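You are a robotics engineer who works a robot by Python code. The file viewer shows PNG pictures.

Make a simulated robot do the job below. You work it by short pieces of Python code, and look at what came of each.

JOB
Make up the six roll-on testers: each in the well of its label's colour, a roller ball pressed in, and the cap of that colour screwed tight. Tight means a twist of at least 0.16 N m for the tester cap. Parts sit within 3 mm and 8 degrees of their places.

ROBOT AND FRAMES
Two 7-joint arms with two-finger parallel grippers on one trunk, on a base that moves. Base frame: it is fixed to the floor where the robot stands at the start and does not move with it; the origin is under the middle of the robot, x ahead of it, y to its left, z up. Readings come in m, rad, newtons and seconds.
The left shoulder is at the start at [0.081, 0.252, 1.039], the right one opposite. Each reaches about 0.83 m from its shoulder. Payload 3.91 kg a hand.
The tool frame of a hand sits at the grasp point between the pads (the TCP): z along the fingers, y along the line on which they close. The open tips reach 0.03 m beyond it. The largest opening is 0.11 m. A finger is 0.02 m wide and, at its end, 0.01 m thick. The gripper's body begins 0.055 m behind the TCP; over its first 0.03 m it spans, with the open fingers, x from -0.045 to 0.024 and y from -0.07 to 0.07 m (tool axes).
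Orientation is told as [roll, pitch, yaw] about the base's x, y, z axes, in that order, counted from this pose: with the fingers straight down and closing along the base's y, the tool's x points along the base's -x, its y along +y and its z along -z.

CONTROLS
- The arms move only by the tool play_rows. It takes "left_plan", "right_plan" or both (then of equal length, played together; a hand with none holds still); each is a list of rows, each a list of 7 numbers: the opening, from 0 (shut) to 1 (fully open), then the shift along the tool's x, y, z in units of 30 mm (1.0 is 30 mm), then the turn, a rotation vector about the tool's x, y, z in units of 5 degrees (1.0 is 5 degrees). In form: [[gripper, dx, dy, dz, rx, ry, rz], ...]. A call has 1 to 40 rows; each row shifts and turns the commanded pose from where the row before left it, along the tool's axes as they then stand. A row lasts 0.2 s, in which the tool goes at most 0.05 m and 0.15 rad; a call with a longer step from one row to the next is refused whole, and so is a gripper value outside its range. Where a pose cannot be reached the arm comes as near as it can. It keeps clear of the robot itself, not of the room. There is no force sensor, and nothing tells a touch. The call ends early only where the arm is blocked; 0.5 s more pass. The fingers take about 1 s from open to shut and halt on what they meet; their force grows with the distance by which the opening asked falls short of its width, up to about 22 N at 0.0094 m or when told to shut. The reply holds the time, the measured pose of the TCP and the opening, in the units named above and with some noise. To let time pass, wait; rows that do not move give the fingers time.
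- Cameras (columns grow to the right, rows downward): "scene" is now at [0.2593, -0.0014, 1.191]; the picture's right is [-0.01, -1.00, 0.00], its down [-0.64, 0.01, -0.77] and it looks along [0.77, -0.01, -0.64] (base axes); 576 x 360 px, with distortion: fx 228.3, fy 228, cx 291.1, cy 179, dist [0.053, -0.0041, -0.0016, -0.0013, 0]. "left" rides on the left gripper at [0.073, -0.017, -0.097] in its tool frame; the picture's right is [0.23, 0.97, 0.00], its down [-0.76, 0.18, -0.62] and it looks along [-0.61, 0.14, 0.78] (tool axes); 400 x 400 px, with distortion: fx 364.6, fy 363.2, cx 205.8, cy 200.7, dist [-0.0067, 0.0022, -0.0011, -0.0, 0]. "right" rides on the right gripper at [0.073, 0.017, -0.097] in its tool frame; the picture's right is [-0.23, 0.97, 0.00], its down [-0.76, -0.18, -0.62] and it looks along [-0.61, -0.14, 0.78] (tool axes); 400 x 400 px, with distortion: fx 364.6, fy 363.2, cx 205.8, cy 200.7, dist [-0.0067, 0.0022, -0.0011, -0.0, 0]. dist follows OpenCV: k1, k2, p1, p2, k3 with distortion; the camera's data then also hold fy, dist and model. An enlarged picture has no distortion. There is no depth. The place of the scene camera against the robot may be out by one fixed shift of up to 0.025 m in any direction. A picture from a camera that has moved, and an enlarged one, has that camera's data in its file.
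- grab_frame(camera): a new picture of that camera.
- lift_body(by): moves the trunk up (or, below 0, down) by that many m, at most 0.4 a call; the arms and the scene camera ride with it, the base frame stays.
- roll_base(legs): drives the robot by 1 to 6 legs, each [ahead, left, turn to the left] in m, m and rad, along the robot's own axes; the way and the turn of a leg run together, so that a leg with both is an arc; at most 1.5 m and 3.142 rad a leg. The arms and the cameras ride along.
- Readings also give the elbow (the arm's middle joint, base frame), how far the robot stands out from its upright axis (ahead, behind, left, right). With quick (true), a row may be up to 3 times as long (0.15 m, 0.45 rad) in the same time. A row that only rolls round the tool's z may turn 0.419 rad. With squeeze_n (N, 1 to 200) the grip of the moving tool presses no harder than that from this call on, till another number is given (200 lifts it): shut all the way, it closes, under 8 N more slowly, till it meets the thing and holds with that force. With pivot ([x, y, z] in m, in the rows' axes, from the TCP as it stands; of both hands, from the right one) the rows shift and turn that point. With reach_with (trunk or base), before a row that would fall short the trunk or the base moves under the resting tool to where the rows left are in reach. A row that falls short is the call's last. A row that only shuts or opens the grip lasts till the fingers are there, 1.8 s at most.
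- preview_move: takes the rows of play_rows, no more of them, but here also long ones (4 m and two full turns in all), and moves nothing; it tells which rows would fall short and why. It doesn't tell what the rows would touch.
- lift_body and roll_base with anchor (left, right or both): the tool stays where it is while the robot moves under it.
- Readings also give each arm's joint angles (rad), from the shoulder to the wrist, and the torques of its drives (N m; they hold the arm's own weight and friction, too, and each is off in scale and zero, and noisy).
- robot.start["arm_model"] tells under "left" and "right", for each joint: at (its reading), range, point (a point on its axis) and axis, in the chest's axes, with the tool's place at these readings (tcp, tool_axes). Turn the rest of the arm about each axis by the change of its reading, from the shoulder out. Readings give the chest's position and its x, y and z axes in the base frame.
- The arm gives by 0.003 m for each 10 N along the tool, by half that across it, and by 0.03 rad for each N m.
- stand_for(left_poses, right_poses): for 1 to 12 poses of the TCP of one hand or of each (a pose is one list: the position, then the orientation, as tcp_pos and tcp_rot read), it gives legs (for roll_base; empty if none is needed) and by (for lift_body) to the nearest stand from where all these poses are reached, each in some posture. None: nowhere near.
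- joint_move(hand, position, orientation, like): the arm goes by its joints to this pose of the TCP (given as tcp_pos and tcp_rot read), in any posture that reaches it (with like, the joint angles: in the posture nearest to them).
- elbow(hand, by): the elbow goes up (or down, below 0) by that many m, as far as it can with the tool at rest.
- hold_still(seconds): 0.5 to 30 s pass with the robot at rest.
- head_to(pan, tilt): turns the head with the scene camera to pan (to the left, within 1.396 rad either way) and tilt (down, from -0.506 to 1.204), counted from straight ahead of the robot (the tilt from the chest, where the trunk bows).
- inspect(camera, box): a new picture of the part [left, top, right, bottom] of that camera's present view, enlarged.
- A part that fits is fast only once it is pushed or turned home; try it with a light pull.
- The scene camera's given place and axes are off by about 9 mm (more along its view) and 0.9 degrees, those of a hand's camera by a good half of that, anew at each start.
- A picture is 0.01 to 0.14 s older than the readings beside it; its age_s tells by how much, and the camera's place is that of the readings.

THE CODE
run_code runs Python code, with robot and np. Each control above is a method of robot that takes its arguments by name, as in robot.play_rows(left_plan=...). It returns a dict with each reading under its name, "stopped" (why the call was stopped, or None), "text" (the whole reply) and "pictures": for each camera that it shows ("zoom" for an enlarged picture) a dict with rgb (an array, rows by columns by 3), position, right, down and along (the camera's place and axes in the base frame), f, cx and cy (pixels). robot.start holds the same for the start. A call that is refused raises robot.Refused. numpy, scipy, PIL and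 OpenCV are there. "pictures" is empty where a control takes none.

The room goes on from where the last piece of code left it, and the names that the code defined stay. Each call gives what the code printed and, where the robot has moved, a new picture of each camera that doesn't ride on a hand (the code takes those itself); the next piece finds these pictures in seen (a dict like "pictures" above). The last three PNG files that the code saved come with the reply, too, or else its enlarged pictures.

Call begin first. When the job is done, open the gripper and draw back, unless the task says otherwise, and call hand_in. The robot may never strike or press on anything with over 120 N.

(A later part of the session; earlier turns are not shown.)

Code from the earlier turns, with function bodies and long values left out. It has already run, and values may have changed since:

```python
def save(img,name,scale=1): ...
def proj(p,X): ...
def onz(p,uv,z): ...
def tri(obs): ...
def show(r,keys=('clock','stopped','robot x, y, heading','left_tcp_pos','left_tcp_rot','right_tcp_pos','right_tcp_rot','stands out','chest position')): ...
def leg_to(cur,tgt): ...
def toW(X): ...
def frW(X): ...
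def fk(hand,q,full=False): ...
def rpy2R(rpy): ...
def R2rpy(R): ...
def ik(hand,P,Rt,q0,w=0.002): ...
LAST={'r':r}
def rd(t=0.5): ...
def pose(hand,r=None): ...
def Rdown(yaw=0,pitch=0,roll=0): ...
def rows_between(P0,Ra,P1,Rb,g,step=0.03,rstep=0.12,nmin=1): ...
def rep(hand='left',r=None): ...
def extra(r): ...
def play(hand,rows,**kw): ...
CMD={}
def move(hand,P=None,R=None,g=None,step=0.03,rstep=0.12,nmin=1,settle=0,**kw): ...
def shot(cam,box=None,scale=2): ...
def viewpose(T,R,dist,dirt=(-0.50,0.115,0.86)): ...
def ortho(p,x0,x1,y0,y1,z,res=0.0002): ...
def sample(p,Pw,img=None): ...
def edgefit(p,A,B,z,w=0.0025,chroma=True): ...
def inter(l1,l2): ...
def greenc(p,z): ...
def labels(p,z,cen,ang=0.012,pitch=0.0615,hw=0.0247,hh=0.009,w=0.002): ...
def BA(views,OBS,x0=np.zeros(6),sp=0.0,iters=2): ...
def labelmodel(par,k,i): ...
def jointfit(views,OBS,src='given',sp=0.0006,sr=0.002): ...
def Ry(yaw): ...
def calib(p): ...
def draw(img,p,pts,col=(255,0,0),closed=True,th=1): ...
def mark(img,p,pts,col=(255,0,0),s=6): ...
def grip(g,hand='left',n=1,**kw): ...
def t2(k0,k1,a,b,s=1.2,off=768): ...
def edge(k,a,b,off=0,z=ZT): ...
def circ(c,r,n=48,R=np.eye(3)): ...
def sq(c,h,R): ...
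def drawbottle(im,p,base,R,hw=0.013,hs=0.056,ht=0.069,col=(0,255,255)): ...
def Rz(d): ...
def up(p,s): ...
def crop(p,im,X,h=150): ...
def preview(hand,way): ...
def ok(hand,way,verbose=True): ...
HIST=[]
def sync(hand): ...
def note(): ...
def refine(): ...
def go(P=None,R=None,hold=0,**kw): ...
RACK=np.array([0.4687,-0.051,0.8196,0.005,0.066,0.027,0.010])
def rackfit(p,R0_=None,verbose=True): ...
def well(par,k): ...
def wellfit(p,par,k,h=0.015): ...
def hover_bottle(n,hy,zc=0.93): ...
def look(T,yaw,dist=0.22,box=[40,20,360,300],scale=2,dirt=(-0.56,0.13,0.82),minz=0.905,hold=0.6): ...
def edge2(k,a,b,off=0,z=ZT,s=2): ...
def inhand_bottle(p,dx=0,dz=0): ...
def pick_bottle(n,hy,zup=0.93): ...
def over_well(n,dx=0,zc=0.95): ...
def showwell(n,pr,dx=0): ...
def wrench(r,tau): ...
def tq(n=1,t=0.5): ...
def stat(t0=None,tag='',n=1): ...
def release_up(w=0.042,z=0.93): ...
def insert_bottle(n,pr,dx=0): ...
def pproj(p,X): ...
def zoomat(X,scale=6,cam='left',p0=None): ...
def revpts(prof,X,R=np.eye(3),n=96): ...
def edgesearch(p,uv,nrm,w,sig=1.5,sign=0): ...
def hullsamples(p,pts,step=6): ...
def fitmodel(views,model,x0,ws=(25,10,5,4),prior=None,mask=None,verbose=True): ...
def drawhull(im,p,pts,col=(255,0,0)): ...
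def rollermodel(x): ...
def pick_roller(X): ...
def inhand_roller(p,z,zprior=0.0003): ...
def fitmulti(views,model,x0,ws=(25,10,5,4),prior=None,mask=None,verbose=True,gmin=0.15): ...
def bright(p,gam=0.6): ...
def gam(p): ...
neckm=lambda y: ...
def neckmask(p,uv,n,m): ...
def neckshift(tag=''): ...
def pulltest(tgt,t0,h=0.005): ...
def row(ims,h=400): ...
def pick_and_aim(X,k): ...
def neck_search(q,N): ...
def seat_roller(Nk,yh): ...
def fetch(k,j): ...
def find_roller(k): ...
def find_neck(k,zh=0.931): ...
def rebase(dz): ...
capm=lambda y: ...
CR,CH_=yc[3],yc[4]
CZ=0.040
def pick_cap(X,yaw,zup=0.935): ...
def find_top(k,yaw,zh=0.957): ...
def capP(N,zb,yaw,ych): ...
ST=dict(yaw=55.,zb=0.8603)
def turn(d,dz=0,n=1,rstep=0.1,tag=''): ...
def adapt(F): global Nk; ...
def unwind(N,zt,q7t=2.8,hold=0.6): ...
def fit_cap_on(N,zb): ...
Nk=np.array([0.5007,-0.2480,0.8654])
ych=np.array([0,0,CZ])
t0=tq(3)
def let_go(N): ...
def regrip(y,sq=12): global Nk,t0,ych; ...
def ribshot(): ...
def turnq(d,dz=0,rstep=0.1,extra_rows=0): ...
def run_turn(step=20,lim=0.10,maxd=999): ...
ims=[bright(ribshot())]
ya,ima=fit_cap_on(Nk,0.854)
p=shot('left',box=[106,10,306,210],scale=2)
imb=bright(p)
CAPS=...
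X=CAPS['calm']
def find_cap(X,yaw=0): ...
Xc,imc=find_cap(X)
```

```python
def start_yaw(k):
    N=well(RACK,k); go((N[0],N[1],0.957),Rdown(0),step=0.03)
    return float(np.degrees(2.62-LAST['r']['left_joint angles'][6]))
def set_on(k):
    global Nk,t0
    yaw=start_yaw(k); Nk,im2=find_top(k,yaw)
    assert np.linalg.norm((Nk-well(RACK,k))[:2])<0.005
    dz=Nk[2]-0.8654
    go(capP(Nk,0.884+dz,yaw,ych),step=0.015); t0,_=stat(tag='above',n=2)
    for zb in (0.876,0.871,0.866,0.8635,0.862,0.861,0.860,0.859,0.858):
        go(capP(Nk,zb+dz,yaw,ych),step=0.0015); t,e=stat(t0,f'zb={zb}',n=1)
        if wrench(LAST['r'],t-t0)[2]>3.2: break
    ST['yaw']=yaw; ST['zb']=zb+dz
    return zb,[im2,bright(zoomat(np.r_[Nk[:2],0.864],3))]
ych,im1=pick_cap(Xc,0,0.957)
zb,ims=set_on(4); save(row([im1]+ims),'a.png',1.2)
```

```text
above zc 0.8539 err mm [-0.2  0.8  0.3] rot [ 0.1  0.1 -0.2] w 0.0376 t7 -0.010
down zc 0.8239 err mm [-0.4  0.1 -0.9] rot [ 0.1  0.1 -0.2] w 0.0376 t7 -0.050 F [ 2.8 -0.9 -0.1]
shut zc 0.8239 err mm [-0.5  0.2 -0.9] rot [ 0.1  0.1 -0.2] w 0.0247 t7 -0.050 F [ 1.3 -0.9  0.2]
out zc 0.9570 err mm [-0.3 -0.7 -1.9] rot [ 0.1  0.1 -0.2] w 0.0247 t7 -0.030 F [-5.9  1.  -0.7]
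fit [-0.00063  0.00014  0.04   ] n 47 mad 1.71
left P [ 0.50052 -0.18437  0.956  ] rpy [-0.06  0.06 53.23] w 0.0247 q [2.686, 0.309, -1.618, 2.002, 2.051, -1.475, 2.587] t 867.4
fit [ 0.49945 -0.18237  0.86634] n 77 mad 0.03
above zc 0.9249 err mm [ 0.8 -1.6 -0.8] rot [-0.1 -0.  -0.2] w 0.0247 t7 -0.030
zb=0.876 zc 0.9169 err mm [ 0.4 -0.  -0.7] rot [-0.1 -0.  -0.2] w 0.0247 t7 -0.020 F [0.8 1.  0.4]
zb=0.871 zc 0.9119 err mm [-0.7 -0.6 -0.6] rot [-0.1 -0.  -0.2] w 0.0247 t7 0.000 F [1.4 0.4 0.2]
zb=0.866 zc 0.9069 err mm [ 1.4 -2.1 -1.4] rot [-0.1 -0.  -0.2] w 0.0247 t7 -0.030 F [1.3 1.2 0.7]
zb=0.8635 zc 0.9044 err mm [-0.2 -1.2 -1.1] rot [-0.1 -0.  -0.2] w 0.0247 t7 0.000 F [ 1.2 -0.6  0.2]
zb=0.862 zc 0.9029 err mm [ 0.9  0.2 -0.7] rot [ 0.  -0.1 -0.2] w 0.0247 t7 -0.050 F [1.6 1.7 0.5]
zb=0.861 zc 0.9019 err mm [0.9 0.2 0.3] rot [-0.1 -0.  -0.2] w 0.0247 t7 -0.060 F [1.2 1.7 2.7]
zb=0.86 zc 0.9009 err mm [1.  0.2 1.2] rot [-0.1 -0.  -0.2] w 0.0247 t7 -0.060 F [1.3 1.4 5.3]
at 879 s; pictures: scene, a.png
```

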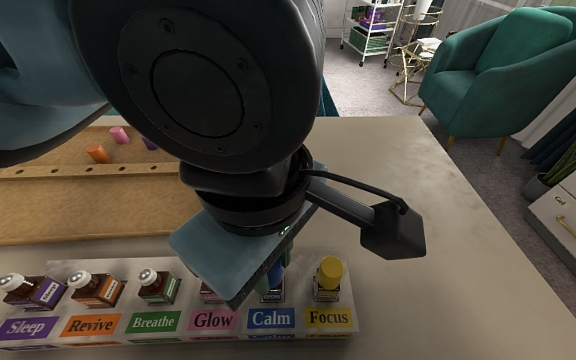

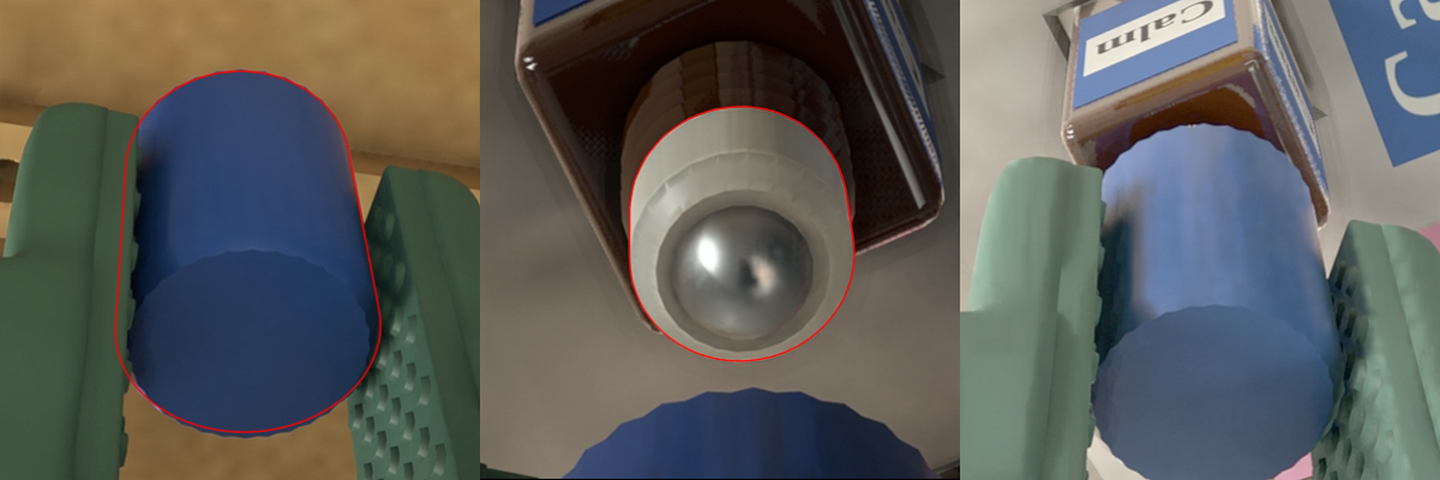

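```python
def screw(maxpass=5):
    """returns pictures; ends holding the cap at the first rise of twist"""
    global Nk
    ims=[]; ST['zb']+=0.0005; tot=0
    for ps in range(maxpass):
        y0=ST['yaw']
        hit=run_turn(step=30 if tot<800 else 15,lim=0.11); tot+=y0-ST['yaw']
        print('pass',ps,'total',round(tot),'hit',hit)
        let_go(Nk); 
        y,im=fit_cap_on(Nk,ST['zb']+0.001); ims.append(im)
        assert np.linalg.norm(y[:2]-Nk[:2])<0.004 and abs(y[2]-ST['zb'])<0.005
        if hit: return y,ims,True
        unwind(y,y[2]+CZ)
        y2,im=fit_cap_on(y,y[2])
        assert np.linalg.norm(y2-y)<0.004
        regrip(y2,sq=14)
    return y2,ims,False
def tighten(y):
    if LAST['r']['left_joint angles'][6]<-2.0:
        unwind(y,y[2]+CZ,q7t=0.0); y,im=fit_cap_on(y,y[2])
    regrip(y,sq=200); n=0
    for i in range(16):
        a=turnq(3); b=LAST['r']['left_joint torques'][6]-t0[6]
        if (a+b)/2<-0.225: n+=1
        if n>=2: break
    t=tq(3); print('twist held',round(t[6]-t0[6],3)); let_go(Nk)
    return n>=2,fit_cap_on(Nk,y[2])[1]
y,ims,hit=screw(); save(row(ims),'a.png',1.0)
```

```text
23:-0.02/5N/860.7 -7:-0.04/4N/861.4 -37:-0.07/3N/861.2 -67:-0.01/3N/861.8 -97:-0.03/2N/861.0 -127:-0.04/-0N/860.6 -157:0.05/2N/860.2 -187:-0.02/-1N/860.2 -217:-0.05/-1N/859.9 -247:-0.04/-1N/859.3 -269:-0.05/-2N/859.1
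pass 0 total 322 hit False
true load before release [-0.46  0.35  0.   -0.06 -0.1   0.01]
fit [ 0.50021 -0.18281  0.86014] n 108 mad 0.8
fit [ 0.49977 -0.18265  0.85989] n 108 mad 0.56
shut zc 0.8999 err mm [-0.3 -0.7  1.5] rot [0.  0.2 0.1] w 0.0248 t7 -0.010 F [ 0.1  0.7 -0.2]
27:-0.05/1N/861.1 -3:0.01/-1N/861.0 -33:-0.05/-1N/860.8 -63:-0.05/-1N/860.6 -93:-0.07/-2N/860.3 -123:-0.02/0N/859.5 -153:-0.06/-2N/860.2 -183:-0.01/-2N/859.0 -213:-0.06/-1N/859.5 -243:-0.01/-2N/859.2 -268:-0.02/-3N/859.2
pass 1 total 647 hit False
true load before release [ 0.28 -0.73 -0.38  0.15  0.06  0.01]
fit [ 0.50024 -0.18315  0.85594] n 107 mad 0.62
fit [ 0.50003 -0.18234  0.85484] n 104 mad 0.94
shut zc 0.8948 err mm [ 2.1 -0.4  4.1] rot [-0.  -0.   0.1] w 0.0247 t7 -0.020 F [-0.4 -0.6 -0.7]
27:-0.04/2N/858.5 -3:-0.08/2N/858.3 -33:-0.03/-1N/858.1 -63:0.03/-1N/857.1 -93:0.06/-1N/856.8 -123:-0.04/-1N/857.4 -153:0.03/-2N/856.3 -183:-0.06/-1N/856.6 -213:-0.02/-2N/856.4 -243:-0.05/-1N/856.6 -267:-0.05/-1N/856.5
pass 2 total 972 hit False
true load before release [ 0.12 -0.55 -0.28  0.13  0.   -0.01]
fit [ 0.50123 -0.18494  0.85446] n 98 mad 1.05
fit [ 0.49971 -0.18255  0.84944] n 99 mad 0.54
Traceback (most recent call last):
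  File "code90", line 29, in <module>
    y,ims,hit=screw(); save(row(ims),'a.png',1.0)
              ~~~~~^^
  File "code90", line 16, in screw
    assert np.linalg.norm(y2-y)<0.004
           ^^^^^^^^^^^^^^^^^^^^^^^^^^
AssertionError
at 975 s; pictures: scene, 1860_zoom.png, 1895_zoom.png, 1905_zoom.png
```

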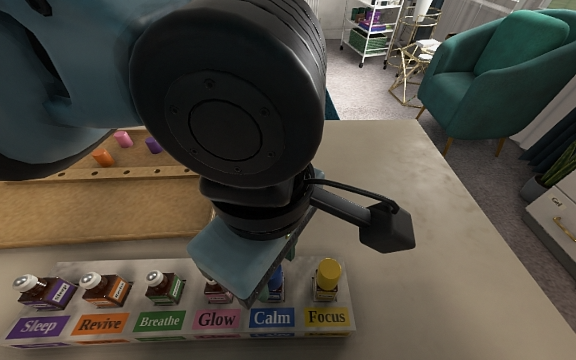

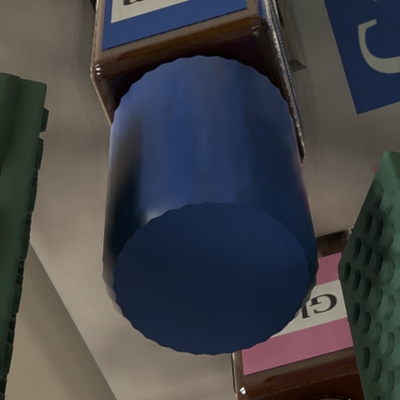

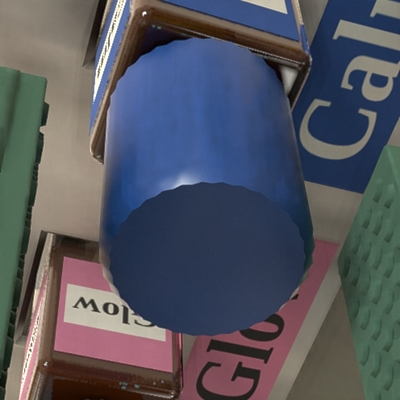

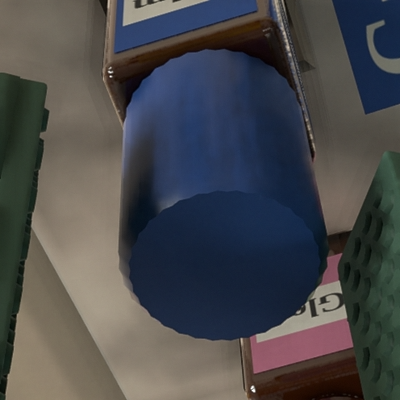

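```python
stat(tag='free'); rep(); print(toW(LAST['r']['chest position']),toW(LAST['r']['left_elbow']))
dz=CMD['left'][0][2]-pose('left')[0][2]; rebase(dz)
y,im=fit_cap_on(np.array([0.4997,-0.18255]),0.8494-dz); save(im,'a.png',1.3)
```

```text
free zc 0.8945 err mm [ 1.2 -1.4  6.4] rot [ 0.1 -0.  -0.2] w 0.0418 t7 -0.030
left P [ 0.50243 -0.18632  0.9009 ] rpy [ 0.06 -0.11 57.41] w 0.0418 q [2.606, 0.279, -1.758, 2.058, 1.916, -1.335, 2.697] t 975.7
[ 0.19543 -0.19921  1.0323 ] [0.51345 0.11735 1.1521 ]
fit [ 0.49963 -0.18264  0.85593] n 100 mad 0.55
at 976 s; pictures: scene, a.png
```

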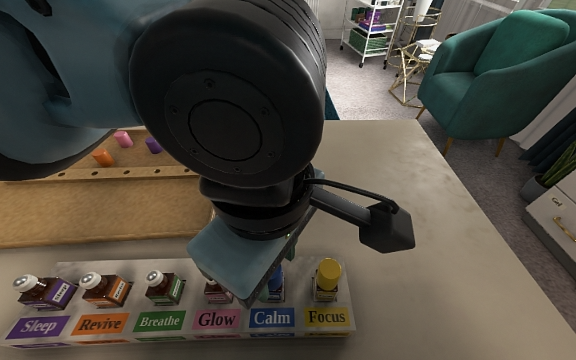

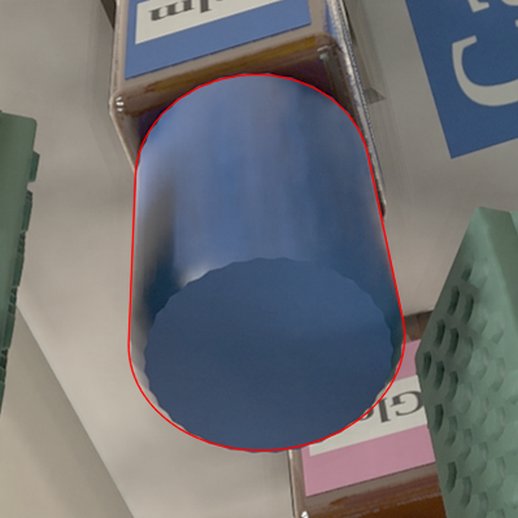

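```python
def rezero():
    rd(0.5); dz=CMD['left'][0][2]-pose('left')[0][2]
    if abs(dz)>0.0015: rebase(dz); print('rebased',round(dz,4)); return dz
    return 0.0
def capfit_safe(N,zb):
    y,im=fit_cap_on(N,zb)
    if np.linalg.norm(y[:2]-N[:2])>0.0018:
        print('fit strays; keep axis')
        p=zoomat(np.r_[N[:2],zb+0.015],3)
        y=fitmodel([p],lambda y:capm(np.r_[y,CR,CH_]),np.r_[N[:2],zb],ws=(10,6,4,3),mask=lambda p,uv,n,X:n[:,0]>-0.85,prior=lambda y:list((y[:2]-N[:2])/0.0002))
        im=bright(p).copy(); drawhull(im,p,capm(np.r_[y,CR,CH_]))
    return y,im
def screw(tot=0,maxpass=5):
    ims=[]
    for ps in range(maxpass):
        y0=ST['yaw']
        hit=run_turn(step=30 if tot<800 else 15,lim=0.11); tot+=y0-ST['yaw']
        print('pass',ps,'total',round(tot),'hit',hit)
        let_go(Nk); rezero(); zb=CMD['left'][0][2]-CZ
        if not hit: 
            unwind(Nk,zb+CZ); rezero()
        y,im=capfit_safe(Nk,zb); ims.append(im)
        assert np.linalg.norm(y[:2]-Nk[:2])<0.003 and 0.850<y[2]<0.864
        if hit: return y,ims,True
        regrip(y,sq=14)
    return y,ims,False
regrip(y,sq=14)
y,ims,hit=screw(972,2); assert hit
good,im=tighten(y); print(good); save(row(ims+[im]),'a.png',1.0)
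```

```text
shut zc 0.8959 err mm [ 1.7  0.4 -1. ] rot [ 0.2 -0.1 -0.2] w 0.0251 t7 0.000 F [ 0.9 -1.2  0.1]
43:-0.03/2N/854.8 28:-0.03/0N/854.7 13:-0.09/-1N/855.7 -2:-0.05/-1N/855.6 -17:-0.04/1N/855.6 -32:-0.11/-0N/855.6 -47:-0.15/0N/854.2
pass 0 total 1077 hit True
true load before release [ 0.48  2.78  0.21 -0.16  0.01  0.08]
fit [ 0.49934 -0.18172  0.85483] n 108 mad 0.91
shut zc 0.8948 err mm [ 1.7 -0.5 -0.1] rot [ 0.2 -0.   0.1] w 0.0246 t7 -0.010 F [ 0.1 -1.1 -0.4]
yaw -50.4 t7 at end -0.163 later -0.153 q7 0.881 0.88 t 993.1 w 0.0246
yaw -53.4 t7 at end -0.273 later -0.243 q7 0.826 0.824 t 994.1 w 0.0246
yaw -56.4 t7 at end -0.283 later -0.233 q7 0.78 0.78 t 995.0 w 0.0246
twist held -0.227
true load before release [0.12 0.04 0.19 0.03 0.09 0.21]
fit [ 0.49919 -0.18179  0.85435] n 106 mad 0.71
True
at 1000 s; pictures: scene, a.png
```

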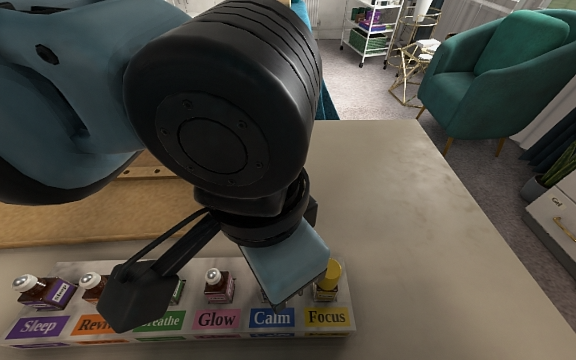

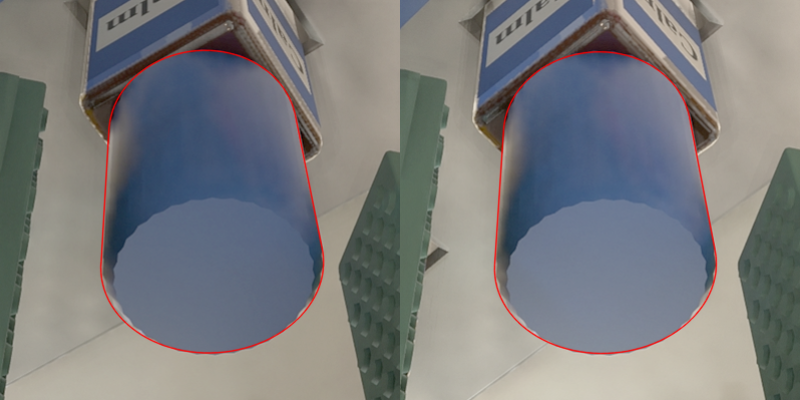

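```python
def tighten(y,need=5):
    if LAST['r']['left_joint angles'][6]<-2.0:
        unwind(y,y[2]+CZ,q7t=0.0); rezero(); y,im=capfit_safe(y,y[2])
    regrip(y,sq=200); n=0
    for i in range(18):
        a=turnq(3); b=LAST['r']['left_joint torques'][6]-t0[6]
        if (a+b)/2<-0.21: n+=1
        if n>=need: break
    t=tq(3); print('twist held',round(t[6]-t0[6],3)); let_go(Nk)
    return n>=need,fit_cap_on(Nk,y[2])[1]
good,im=tighten(np.array([0.4992,-0.1818,0.8544]),4); print(good)
def leave():
    go((Nk[0],Nk[1],0.95),step=0.02); go(None,Rdown(0),hold=0.5); HIST.clear(); note()
leave()
go((0.60,0.0,0.95),Rdown(0),step=0.035,hold=0.5)
go((0.72,0.17,0.93),Rdown(0),step=0.035,hold=0.5); go((0.74,0.17,0.89),Rdown(0),g=1.0,hold=0.6); refine(); rep()
p=shot('left',box=[10,20,398,300],scale=2); save(p['rgb'],'a.png',1.3)
```

```text
shut zc 0.8944 err mm [ 0.6 -0.1  0.2] rot [0.1 0.1 0. ] w 0.0244 t7 -0.050 F [-0.2 -1.9  0.3]
yaw -59.4 t7 at end -0.330 later -0.230 q7 0.73 0.73 t 1003.1 w 0.0244
yaw -62.4 t7 at end -0.300 later -0.290 q7 0.677 0.677 t 1004.0 w 0.0244
yaw -65.4 t7 at end -0.270 later -0.300 q7 0.627 0.625 t 1004.9 w 0.0247
yaw -68.4 t7 at end -0.340 later -0.300 q7 0.572 0.572 t 1005.9 w 0.0246
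twist held -0.3
true load before release [ 0.58  3.38  0.51 -0.07  0.1   0.32]
fit [ 0.49928 -0.18198  0.85384] n 108 mad 0.89
True
refine n 4 [ 1.17 -1.7  -0.25] [ 0.02 -0.03 -0.11]
left P [0.74136 0.16803 0.89   ] rpy [ 0.    0.11 -0.29] w 0.1101 q [2.433, 0.836, -1.744, 1.309, 1.728, -1.623, 0.459] t 1020.6
at 1021 s; pictures: scene, a.png
```

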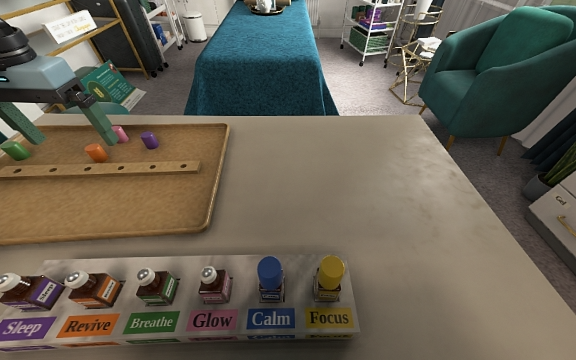

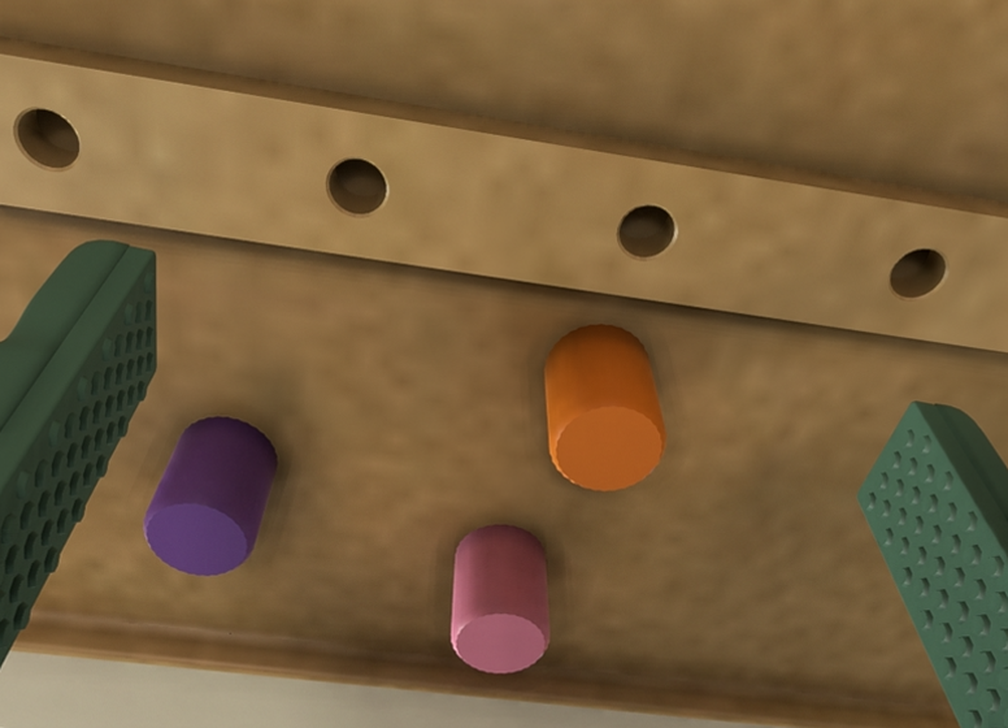

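```python
for n,uv in dict(sleep=(198,538),revive=(608,447),glow=(500,643)).items():
    X=onz(p,np.array(uv)/1.3,0.8155); CAPS[n]=np.r_[X[:2],0.7845]; print(n,X,preview('left',[((X[0],X[1],0.875),Rdown(0)),((X[0],X[1],0.825),Rdown(0))])['text'])
Xc,imc=find_cap(CAPS['revive']); save(imc,'a.png')
```

```text
sleep [0.82788 0.10931 0.8155 ] every row is in reach
revive [0.78216 0.19493 0.8155 ] every row is in reach
glow [0.84897 0.18567 0.8155 ] left hand would fall short: row 1, 2 (row 1: the arm is stretched; short by 0.009 m and 0.0 rad; the last pose is in reach with the trunk moved by -0.05 m; with reach_with the robot looks for a place from which the rows are in reach)
fit [0.78146 0.19533 0.78422] n 108 mad 0.46
at 1022 s; pictures: scene, a.png
```

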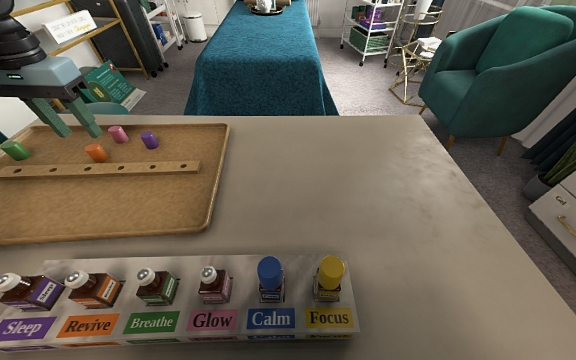

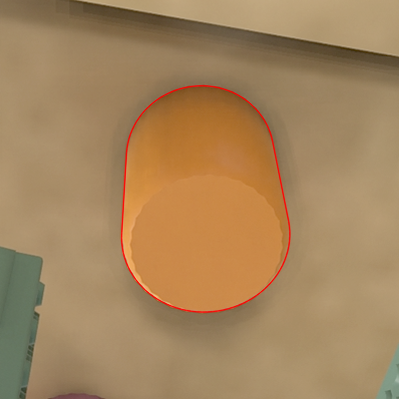

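```python
ych,im1=pick_cap(Xc,0,0.92); go((0.68,0.12,0.957),step=0.03); rezero()
zb,ims=set_on(1); save(row([im1]+ims),'a.png',1.1)
```

```text
above zc 0.8542 err mm [ 0.4 -1.  -0.7] rot [ 0.3 -0.2  0.2] w 0.0378 t7 -0.050
down zc 0.8242 err mm [-0.6  0.5 -0.7] rot [ 0.3 -0.2  0.2] w 0.0378 t7 -0.020 F [0.4 0.1 0.1]
shut zc 0.8242 err mm [-0.5  0.4 -0.6] rot [ 0.3 -0.2  0.2] w 0.0247 t7 -0.050 F [3.1 0.4 0.4]
out zc 0.9200 err mm [-1.3 -0.2 -0.2] rot [0.1 0.1 0.1] w 0.0247 t7 -0.050 F [-2.   0.4  0.9]
fit [ 0.00005 -0.00012  0.03898] n 49 mad 0.44
left P [0.49997 0.01367 0.9576 ] rpy [ 0.06 -0.   71.96] w 0.0247 q [2.717, 0.951, -1.634, 2.283, 2.042, -1.648, 2.599] t 1037.5
fit [0.49886 0.01563 0.865  ] n 77 mad 0.1
above zc 0.9226 err mm [ 0.6  0.5 -0.1] rot [ 0.   0.1 -0.2] w 0.0247 t7 -0.025
zb=0.876 zc 0.9146 err mm [-1.2 -0.5  1.3] rot [ 0.   0.1 -0.2] w 0.0247 t7 -0.010 F [ 1.4 -1.9 -0.3]
zb=0.871 zc 0.9096 err mm [0.2 0.4 0.3] rot [ 0.   0.1 -0.2] w 0.0247 t7 -0.040 F [ 2.1 -2.7  0.3]
zb=0.866 zc 0.9046 err mm [-0.8 -0.7  0.2] rot [ 0.   0.1 -0.2] w 0.0247 t7 -0.020 F [ 1.7 -1.8  0.1]
zb=0.8635 zc 0.9021 err mm [ 0.5 -0.2  1. ] rot [ 0.   0.1 -0.2] w 0.0247 t7 -0.040 F [ 2.2 -3.8  0.6]
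zb=0.862 zc 0.9006 err mm [ 0.5 -0.3  2.4] rot [ 0.   0.1 -0.2] w 0.0247 t7 -0.030 F [ 1.7 -2.4  3.3]
at 1047 s; pictures: scene, a.png
```

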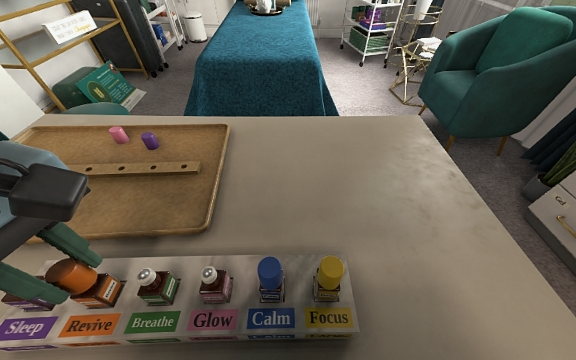

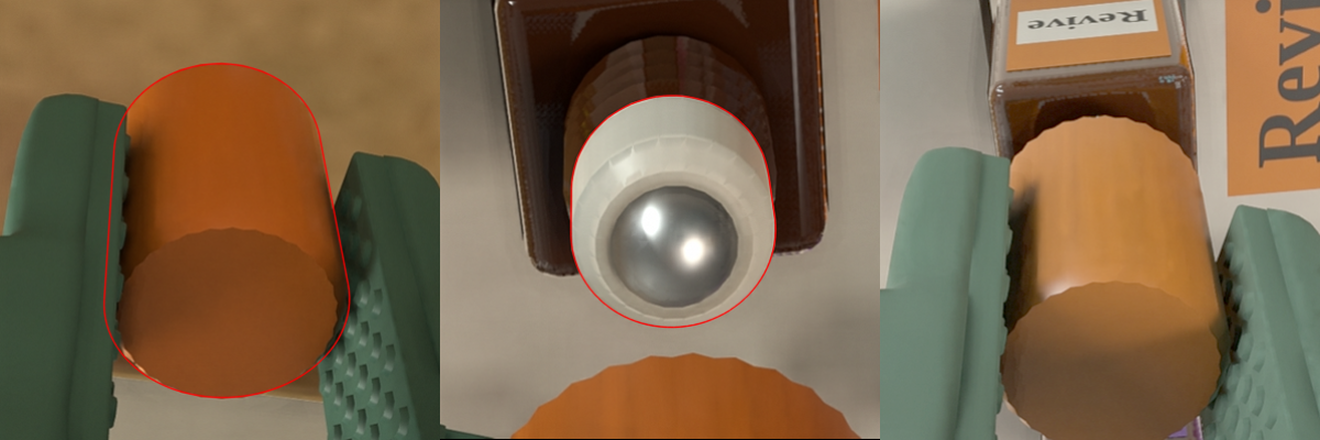

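```python
y,ims,hit=screw(0,5); save(row(ims),'a.png',0.9); assert hit
good,im=tighten(y); print(good); save(row(ims+[im]),'a.png',0.8)
```

```text
42:-0.01/3N/862.8 12:-0.03/3N/862.6 -18:-0.07/3N/862.5 -48:-0.03/4N/862.2 -78:0.04/0N/862.1 -108:-0.03/0N/862.0 -138:-0.01/2N/861.0 -168:-0.01/-1N/859.8 -198:-0.03/1N/860.1 -228:-0.03/2N/860.1 -247:-0.01/1N/859.3
pass 0 total 319 hit False
true load before release [ 2.74  0.95 -0.59 -0.14 -0.03 -0.02]
rebased -0.0022
fit [0.50038 0.01436 0.86041] n 105 mad 0.53
fit strays; keep axis
fit [0.50038 0.01438 0.86038] n 107 mad 0.5
shut zc 0.9004 err mm [-1.3 -0.2  1.1] rot [ 0.1 -0.1 -0.1] w 0.025 t7 -0.020 F [-0.4 -0.3 -0.4]
48:-0.03/2N/861.4 18:-0.07/0N/861.2 -12:-0.04/0N/861.0 -42:-0.03/0N/861.1 -72:-0.06/-1N/860.0 -102:-0.01/0N/859.8 -132:-0.03/1N/860.1 -162:0.01/-1N/860.2 -192:-0.01/-1N/860.3 -222:-0.07/-0N/860.3 -247:-0.06/2N/860.3
pass 1 total 644 hit False
true load before release [ 0.3  -0.93  0.11  0.23  0.09 -0.03]
rebased -0.0026
fit [0.5     0.01441 0.8579 ] n 105 mad 0.54
shut zc 0.8979 err mm [-1.   0.5  1.3] rot [-0.2  0.1  0.1] w 0.0249 t7 -0.030 F [ 0.3 -0.7 -0.5]
48:-0.06/2N/858.2 18:-0.05/-1N/858.0 -12:-0.05/-0N/857.9 -42:-0.06/-0N/858.2 -72:-0.01/-2N/857.8 -102:-0.04/-0N/858.4 -132:-0.06/0N/858.6 -162:-0.03/0N/858.3 -192:-0.04/1N/858.6 -222:-0.07/1N/858.2 -248:-0.07/1N/858.6
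pass 2 total 970 hit False
true load before release [ 0.33 -1.18  0.17  0.22  0.07  0.04]
rebased -0.0036
fit [0.50026 0.01438 0.85594] n 105 mad 0.52
shut zc 0.8959 err mm [ 0.5 -0.8 -0.8] rot [-0.1  0.2  0.2] w 0.0249 t7 -0.020 F [ 0.1 -0.7  0.5]
63:-0.03/1N/854.8 48:-0.01/-0N/854.8 33:-0.06/1N/854.6 18:-0.04/-0N/854.1 3:-0.07/0N/854.0 -12:-0.03/-1N/853.9 -27:-0.07/1N/853.6 -42:-0.20/-2N/854.2
pass 3 total 1090 hit True
true load before release [ 0.04 -0.74 -2.5  -0.01  0.03  0.21]
fit [0.49904 0.01504 0.85477] n 106 mad 0.55
shut zc 0.8948 err mm [ 0.8 -0.6 -0.1] rot [ 0.  -0.1  0.3] w 0.0246 t7 0.000 F [0.5 0.1 0.1]
yaw -45.1 t7 at end -0.293 later -0.253 q7 0.653 0.653 t 1165.1 w 0.0246
yaw -48.1 t7 at end -0.323 later -0.333 q7 0.607 0.597 t 1166.0 w 0.0246
yaw -51.1 t7 at end -0.333 later -0.303 q7 0.546 0.546 t 1167.0 w 0.0246
yaw -54.1 t7 at end -0.323 later -0.273 q7 0.494 0.492 t 1168.0 w 0.0246
yaw -57.1 t7 at end -0.313 later -0.313 q7 0.445 0.443 t 1169.0 w 0.0244
twist held -0.3
true load before release [ 0.64  1.15  2.79 -0.06  0.08  0.26]
fit [0.49915 0.01472 0.85469] n 109 mad 0.72
True
at 1174 s; pictures: scene, a.png
```

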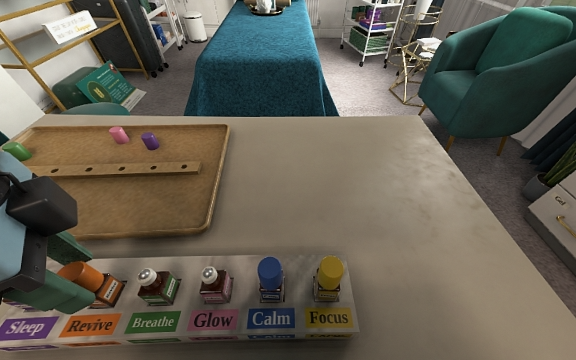

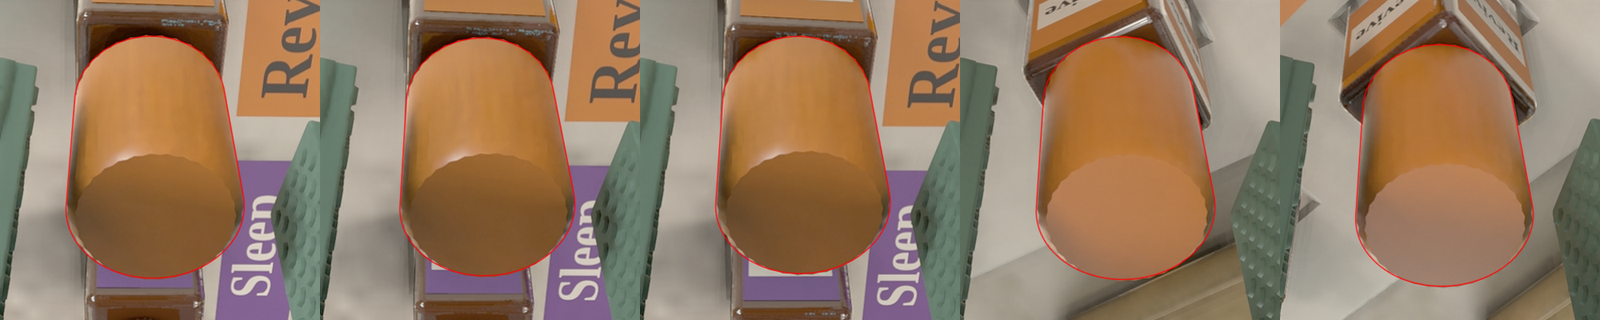

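```python
leave()
go((0.62,0.06,0.95),Rdown(0),step=0.035,hold=0.5)
X=CAPS['sleep']; go((0.76,X[1],0.91),Rdown(0),step=0.035,hold=0.5); go((0.80,X[1],0.875),Rdown(0),hold=0.5); refine()
Xc,imc=find_cap(X); rep(); save(imc,'a.png')
```

```text
refine n 4 [-0.57  1.39 -0.45] [0.15 0.21 0.38]
fit [0.82677 0.10996 0.78448] n 108 mad 0.47
left P [0.82866 0.10928 0.8754 ] rpy [ 0.06 -0.23  0.  ] w 0.0448 q [2.253, 0.447, -1.489, 0.744, 1.529, -1.684, 0.295] t 1184.0
at 1184 s; pictures: scene, a.png
```

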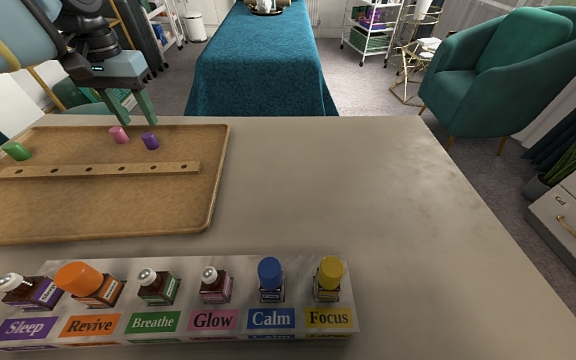

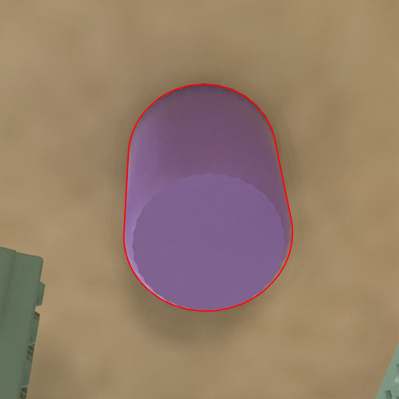

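```python
ych,im1=pick_cap(Xc,0,0.89); go((0.68,0.10,0.957),step=0.03); rezero()
zb,ims=set_on(0); save(row([im1]+ims),'a.png',1.1)
```

```text
above zc 0.8545 err mm [ 0.1 -0.6  0.2] rot [ 0.1 -0.2  0. ] w 0.038 t7 0.000
down zc 0.8245 err mm [ 0.3 -0.6  0.3] rot [ 0.1 -0.2  0. ] w 0.038 t7 -0.010 F [ 8.3 -0.2 -0.5]
shut zc 0.8245 err mm [ 0.3 -0.7  0.4] rot [ 0.1 -0.2  0. ] w 0.0249 t7 -0.030 F [ 6.7 -0.6  0.1]
out zc 0.8900 err mm [-0.6 -0.2  0.4] rot [ 0.  -0.5  0.1] w 0.0249 t7 -0.030 F [ 6.3 -0.4  1.3]
fit [ 0.00003 -0.00018  0.04   ] n 47 mad 0.49
left P [0.49877 0.08036 0.9571 ] rpy [-0.29  0.06 81.19] w 0.0249 q [2.546, 1.166, -1.457, 2.302, 1.976, -1.796, 2.606] t 1199.1
fit [0.49899 0.08067 0.86583] n 78 mad 0.42
above zc 0.9244 err mm [-2.4 -0.9 -0.5] rot [-0.1 -0.3  0.1] w 0.0249 t7 -0.030
zb=0.876 zc 0.9164 err mm [-1.6 -0.2 -0. ] rot [-0.1 -0.3  0.1] w 0.0249 t7 -0.010 F [ 1.1 -2.3  0.1]
zb=0.871 zc 0.9114 err mm [-2.7  0.6  0.8] rot [-0.1 -0.3  0.1] w 0.0249 t7 -0.030 F [ 1.5 -2.5  0.5]
zb=0.866 zc 0.9064 err mm [-1.5 -0.3  0.4] rot [-0.1 -0.3  0.1] w 0.0249 t7 -0.010 F [ 1.7 -2.4  0.8]
zb=0.8635 zc 0.9039 err mm [-0.6 -0.5  1. ] rot [-0.1 -0.3  0.1] w 0.0249 t7 -0.040 F [ 3.  -3.2  0.2]
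zb=0.862 zc 0.9024 err mm [-0.4 -0.7  2.4] rot [ 0.  -0.3  0.1] w 0.0249 t7 0.000 F [ 2.  -1.3  5.2]
at 1208 s; pictures: scene, a.png
```

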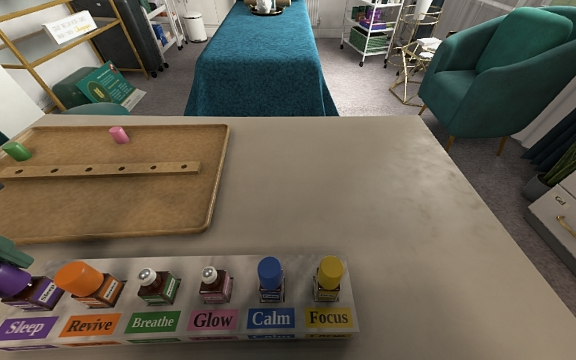

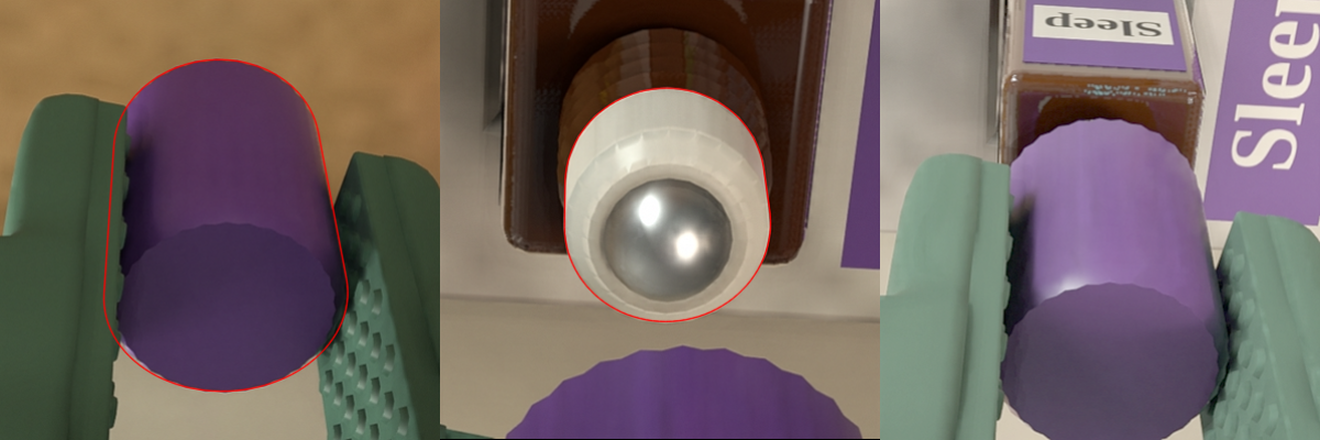

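```python
y,ims,hit=screw(0,5); save(row(ims),'a.png',0.9); assert hit
good,im=tighten(y); print(good); save(row(ims+[im]),'a.png',0.8)
```

```text
51:-0.06/5N/864.5 21:-0.05/7N/864.0 -9:-0.03/6N/863.8 -39:-0.05/4N/863.5 -69:-0.07/4N/862.5 -99:-0.01/6N/863.0 -129:-0.06/4N/862.8 -159:-0.05/5N/862.6 -189:-0.05/2N/861.6 -219:-0.06/3N/861.4 -234:-0.05/3N/861.3
pass 0 total 316 hit False
true load before release [-1.58  2.61 -0.03 -0.21 -0.37  0.  ]
rebased -0.0016
fit [0.50035 0.08045 0.86063] n 107 mad 0.97
shut zc 0.9006 err mm [-1.5 -1.3  0.5] rot [ 0.1 -0.3 -0.1] w 0.0249 t7 -0.030 F [-0.2  0.4 -0.4]
61:-0.08/-0N/860.5 31:-0.06/-1N/860.5 1:-0.07/1N/859.3 -29:-0.09/-1N/859.4 -59:0.02/-1N/859.3 -89:-0.04/0N/859.3 -119:-0.01/2N/859.9 -149:0.01/-0N/859.2 -179:-0.03/2N/858.7 -209:-0.07/0N/859.0 -234:-0.03/2N/858.8
pass 1 total 641 hit False
true load before release [ 1.29 -1.51 -0.23  0.35  0.21  0.02]
rebased -0.0028
fit [0.50034 0.08045 0.85832] n 106 mad 0.94
shut zc 0.8983 err mm [-1.9 -0.1  0.3] rot [-0.1 -0.2 -0.1] w 0.0245 t7 -0.020 F [-0.2 -0.7 -0. ]
61:-0.04/4N/858.3 31:-0.04/0N/856.0 1:-0.05/0N/855.8 -29:0.01/0N/855.6 -59:-0.06/2N/857.6 -89:-0.05/0N/856.6 -119:0.02/2N/856.7 -149:-0.03/2N/857.0 -179:0.01/-1N/857.1 -209:-0.02/1N/856.7 -234:-0.03/1N/856.7
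pass 2 total 966 hit False
true load before release [-0.56  3.27 -1.72 -0.17 -0.17  0.03]
rebased -0.0029
fit [0.50038 0.08085 0.85649] n 106 mad 0.8
shut zc 0.8965 err mm [-0.9 -1.3 -1.2] rot [ 0.  -0.3  0.1] w 0.0252 t7 -0.050 F [ 0.8 -0.2  0. ]
76:-0.04/1N/855.2 61:0.03/0N/854.8 46:0.04/-1N/854.7 31:-0.06/0N/854.6 16:-0.09/1N/854.5 1:-0.05/-1N/854.3 -14:-0.13/2N/854.2
pass 3 total 1071 hit True
true load before release [ 1.24 -0.39  0.32  0.2   0.18  0.08]
rebased 0.0016
fit [0.50016 0.08173 0.85376] n 108 mad 0.67
shut zc 0.8938 err mm [-1.8  0.1  2.2] rot [-0.2 -0.4 -0. ] w 0.0249 t7 -0.040 F [ 0.2 -1.3  0.4]
yaw -16.8 t7 at end -0.173 later -0.113 q7 0.916 0.916 t 1324.8 w 0.0249
yaw -19.8 t7 at end -0.223 later -0.193 q7 0.857 0.857 t 1325.8 w 0.0248
yaw -22.8 t7 at end -0.233 later -0.233 q7 0.812 0.81 t 1326.7 w 0.0248
yaw -25.8 t7 at end -0.253 later -0.233 q7 0.75 0.749 t 1327.8 w 0.0248
yaw -28.8 t7 at end -0.263 later -0.293 q7 0.705 0.705 t 1328.7 w 0.0248
yaw -31.8 t7 at end -0.313 later -0.293 q7 0.651 0.649 t 1329.6 w 0.0248
yaw -34.8 t7 at end -0.353 later -0.303 q7 0.599 0.599 t 1330.7 w 0.0244
twist held -0.3
true load before release [-0.17 -0.11  0.02 -0.01 -0.03  0.27]
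fit [0.49944 0.0817  0.85319] n 105 mad 0.98
True
at 1335 s; pictures: scene, a.png
```

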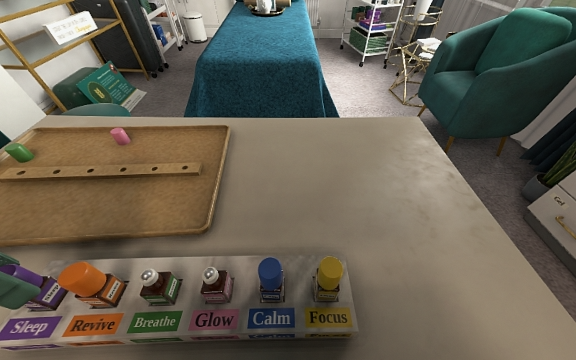

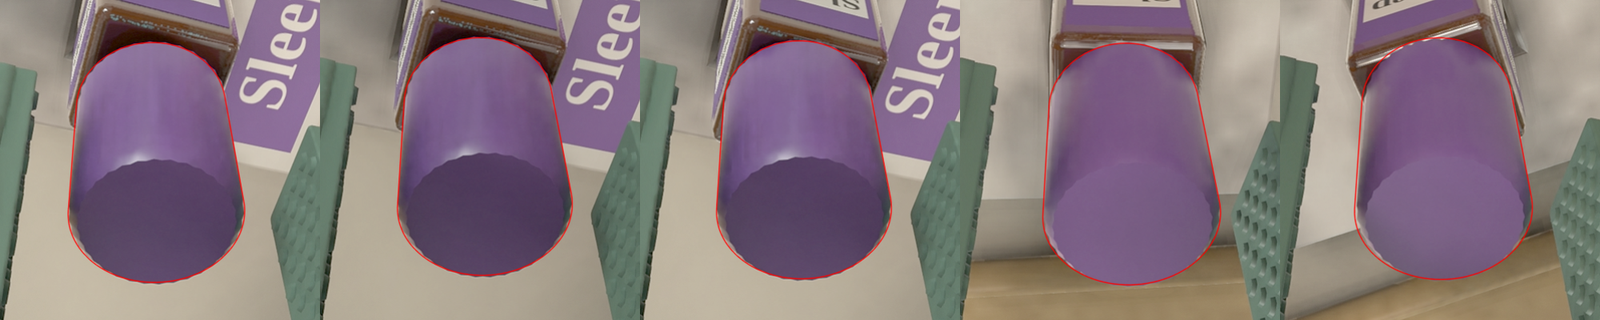

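```python
leave(); go((0.62,0.05,1.0),Rdown(0),step=0.03)
r=robot.roll_base(legs=[[0.0,0.11,0]]); LAST['r']=r; print(extra(r),r['stopped'],toW(np.r_[r['robot x, y, heading'][:2],0]),r['robot x, y, heading'])
r=robot.lift_body(by=-0.05); LAST['r']=r; print(extra(r),r['stopped'])
r=rd(1.0); sync('left');sync('right'); rep(); rep('right'); print(toW(r['chest position']))
for n,t in dict(pink=CAPS['glow'],green=CAPS['breathe'],w2=(0.5,-0.05),w3=(0.5,-0.117)).items():
    z0,z1=(0.957,0.89) if n[0]=='w' else (0.88,0.824)
    print(n,preview('left',[((t[0],t[1],z0),Rdown(0)),((t[0],t[1],z1),Rdown(0))])['text'])
```

```text
[] None [ 0.12931 -0.09041  0.     ] [0.7887, -0.5515, 1.296]
[] None
left P [0.61663 0.16111 0.9511 ] rpy [-0.06 -0.4   0.11] w 0.0414 q [2.346, 0.838, -1.169, 1.862, 1.799, -2.009, 1.093] t 1343.6
right P [ 0.47926 -0.47244  0.9506 ] rpy [0.   2.58 0.  ] w 0.1099 q [2.791, 1.428, -1.546, 2.21, -1.096, 2.007, -2.251] t 1343.6
[ 0.20804 -0.08953  0.9771 ]
pink every row is in reach
green every row is in reach
w2 every row is in reach
w3 every row is in reach
at 1344 s; pictures: scene
```

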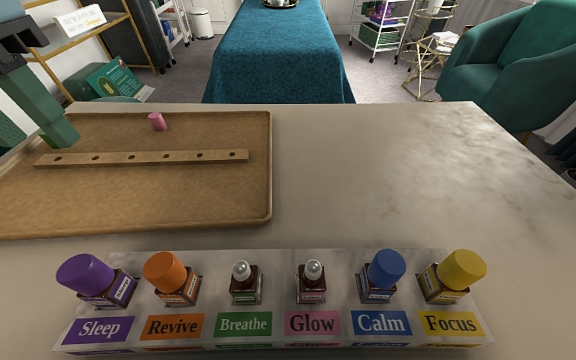

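```python
X=CAPS['glow']
go((0.70,X[1],0.92),Rdown(0),hold=0.5); go((0.76,X[1],0.89),Rdown(0),hold=0.5); go((0.80,X[1],0.875),Rdown(0),hold=0.5); go((0.82,X[1],0.875),Rdown(0),hold=0.5); refine()
Xc,imc=find_cap(X); rep(); save(imc,'a.png')
```

```text
refine n 4 [ 0.13 -1.96  0.07] [ 0.02  0.23 -0.02]
fit [0.84825 0.18714 0.78442] n 108 mad 0.48
left P [0.84919 0.18473 0.8755 ] rpy [0.06 0.17 0.  ] w 0.0446 q [2.379, 0.281, -1.567, 0.508, 1.604, -1.724, 0.23] t 1351.3
at 1351 s; pictures: scene, a.png
```

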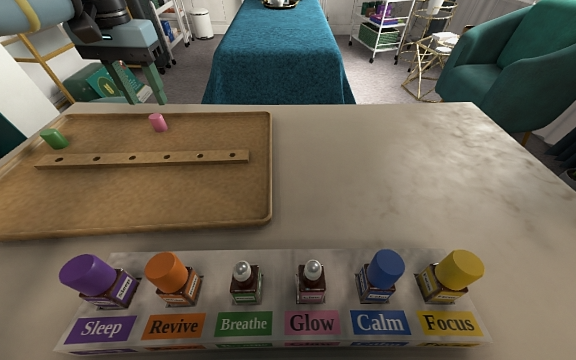

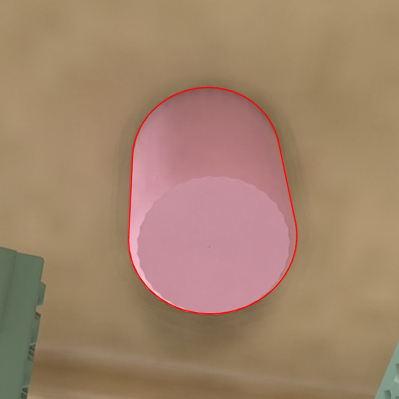

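```python
def trunk_up_and_sync(by=0.07):
    r=robot.lift_body(by=by); LAST['r']=r; print(extra(r),r['stopped']); rd(1.0); sync('left'); sync('right'); note(); rep()
    go((0.64,0.04,0.96),Rdown(0),hold=0.5); go((0.60,-0.02,0.96),Rdown(20),hold=0.5); go((0.57,-0.06,0.96),Rdown(0),hold=0.5); refine(); go(None,Rdown(0))
ych,im1=pick_cap(Xc,0,0.875); go((0.68,0.10,0.90),step=0.03)
trunk_up_and_sync()
zb,ims=set_on(3); save(row([im1]+ims),'a.png',1.1)
```

```text
above zc 0.8544 err mm [-0.2 -1.8 -0.2] rot [0.1 0.2 0.1] w 0.0375 t7 -0.030
down zc 0.8244 err mm [ 0.6 -1.4 -0.1] rot [ 0.1  0.2 -0. ] w 0.0375 t7 -0.020 F [10.6 -0.7  0.5]
shut zc 0.8244 err mm [ 0.6 -1.3 -0.1] rot [0.1 0.1 0.1] w 0.0247 t7 -0.010 F [6.1 0.1 2.9]
out zc 0.8750 err mm [ 0.3 -0.5 -1.9] rot [0.1 0.1 0.1] w 0.0247 t7 -0.030 F [13.3  0.6  3.6]
fit [0.00104 0.00005 0.04   ] n 47 mad 0.96
[] None
left P [0.68098 0.09971 0.9693 ] rpy [0.06 0.17 0.  ] w 0.0247 q [2.11, 0.567, -1.103, 1.587, 1.531, -2.011, 1.0] t 1363.0
refine n 4 [-0.28  0.17  0.83] [-0.02 -0.14  0.05]
left P [ 0.49998 -0.11707  0.9582 ] rpy [ 0.06 -0.11 47.1 ] w 0.0247 q [2.412, 0.169, -1.445, 1.911, 1.859, -1.646, 2.592] t 1371.6
fit [ 0.49977 -0.11671  0.86558] n 78 mad 0.01
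above zc 0.9242 err mm [-1.9 -0.   0.5] rot [ 0.1 -0.  -0.2] w 0.0247 t7 -0.045
zb=0.876 zc 0.9162 err mm [ 0.6 -0.6  0.3] rot [ 0.   0.  -0.2] w 0.0247 t7 -0.010 F [0.5 1.4 0.3]
zb=0.871 zc 0.9112 err mm [0.9 0.6 1.1] rot [ 0.1 -0.  -0.2] w 0.0247 t7 -0.030 F [ 0.6 -0.1  0.1]
zb=0.866 zc 0.9062 err mm [-0.  -1.  -0.1] rot [ 0.   0.  -0.2] w 0.0247 t7 -0.020 F [0.5 0.2 0.5]
zb=0.8635 zc 0.9037 err mm [-0.1 -1.7 -0.2] rot [ 0.1 -0.  -0.2] w 0.0247 t7 -0.020 F [ 0.6 -0.  -0.7]
zb=0.862 zc 0.9022 err mm [-0.1 -1.6  1. ] rot [ 0.1 -0.  -0.2] w 0.0247 t7 -0.010 F [ 0.9 -1.1  3.2]
zb=0.861 zc 0.9012 err mm [-0.1 -1.6  1.9] rot [ 0.   0.  -0.2] w 0.0247 t7 -0.030 F [0.9 0.4 5. ]
at 1382 s; pictures: scene, a.png
```

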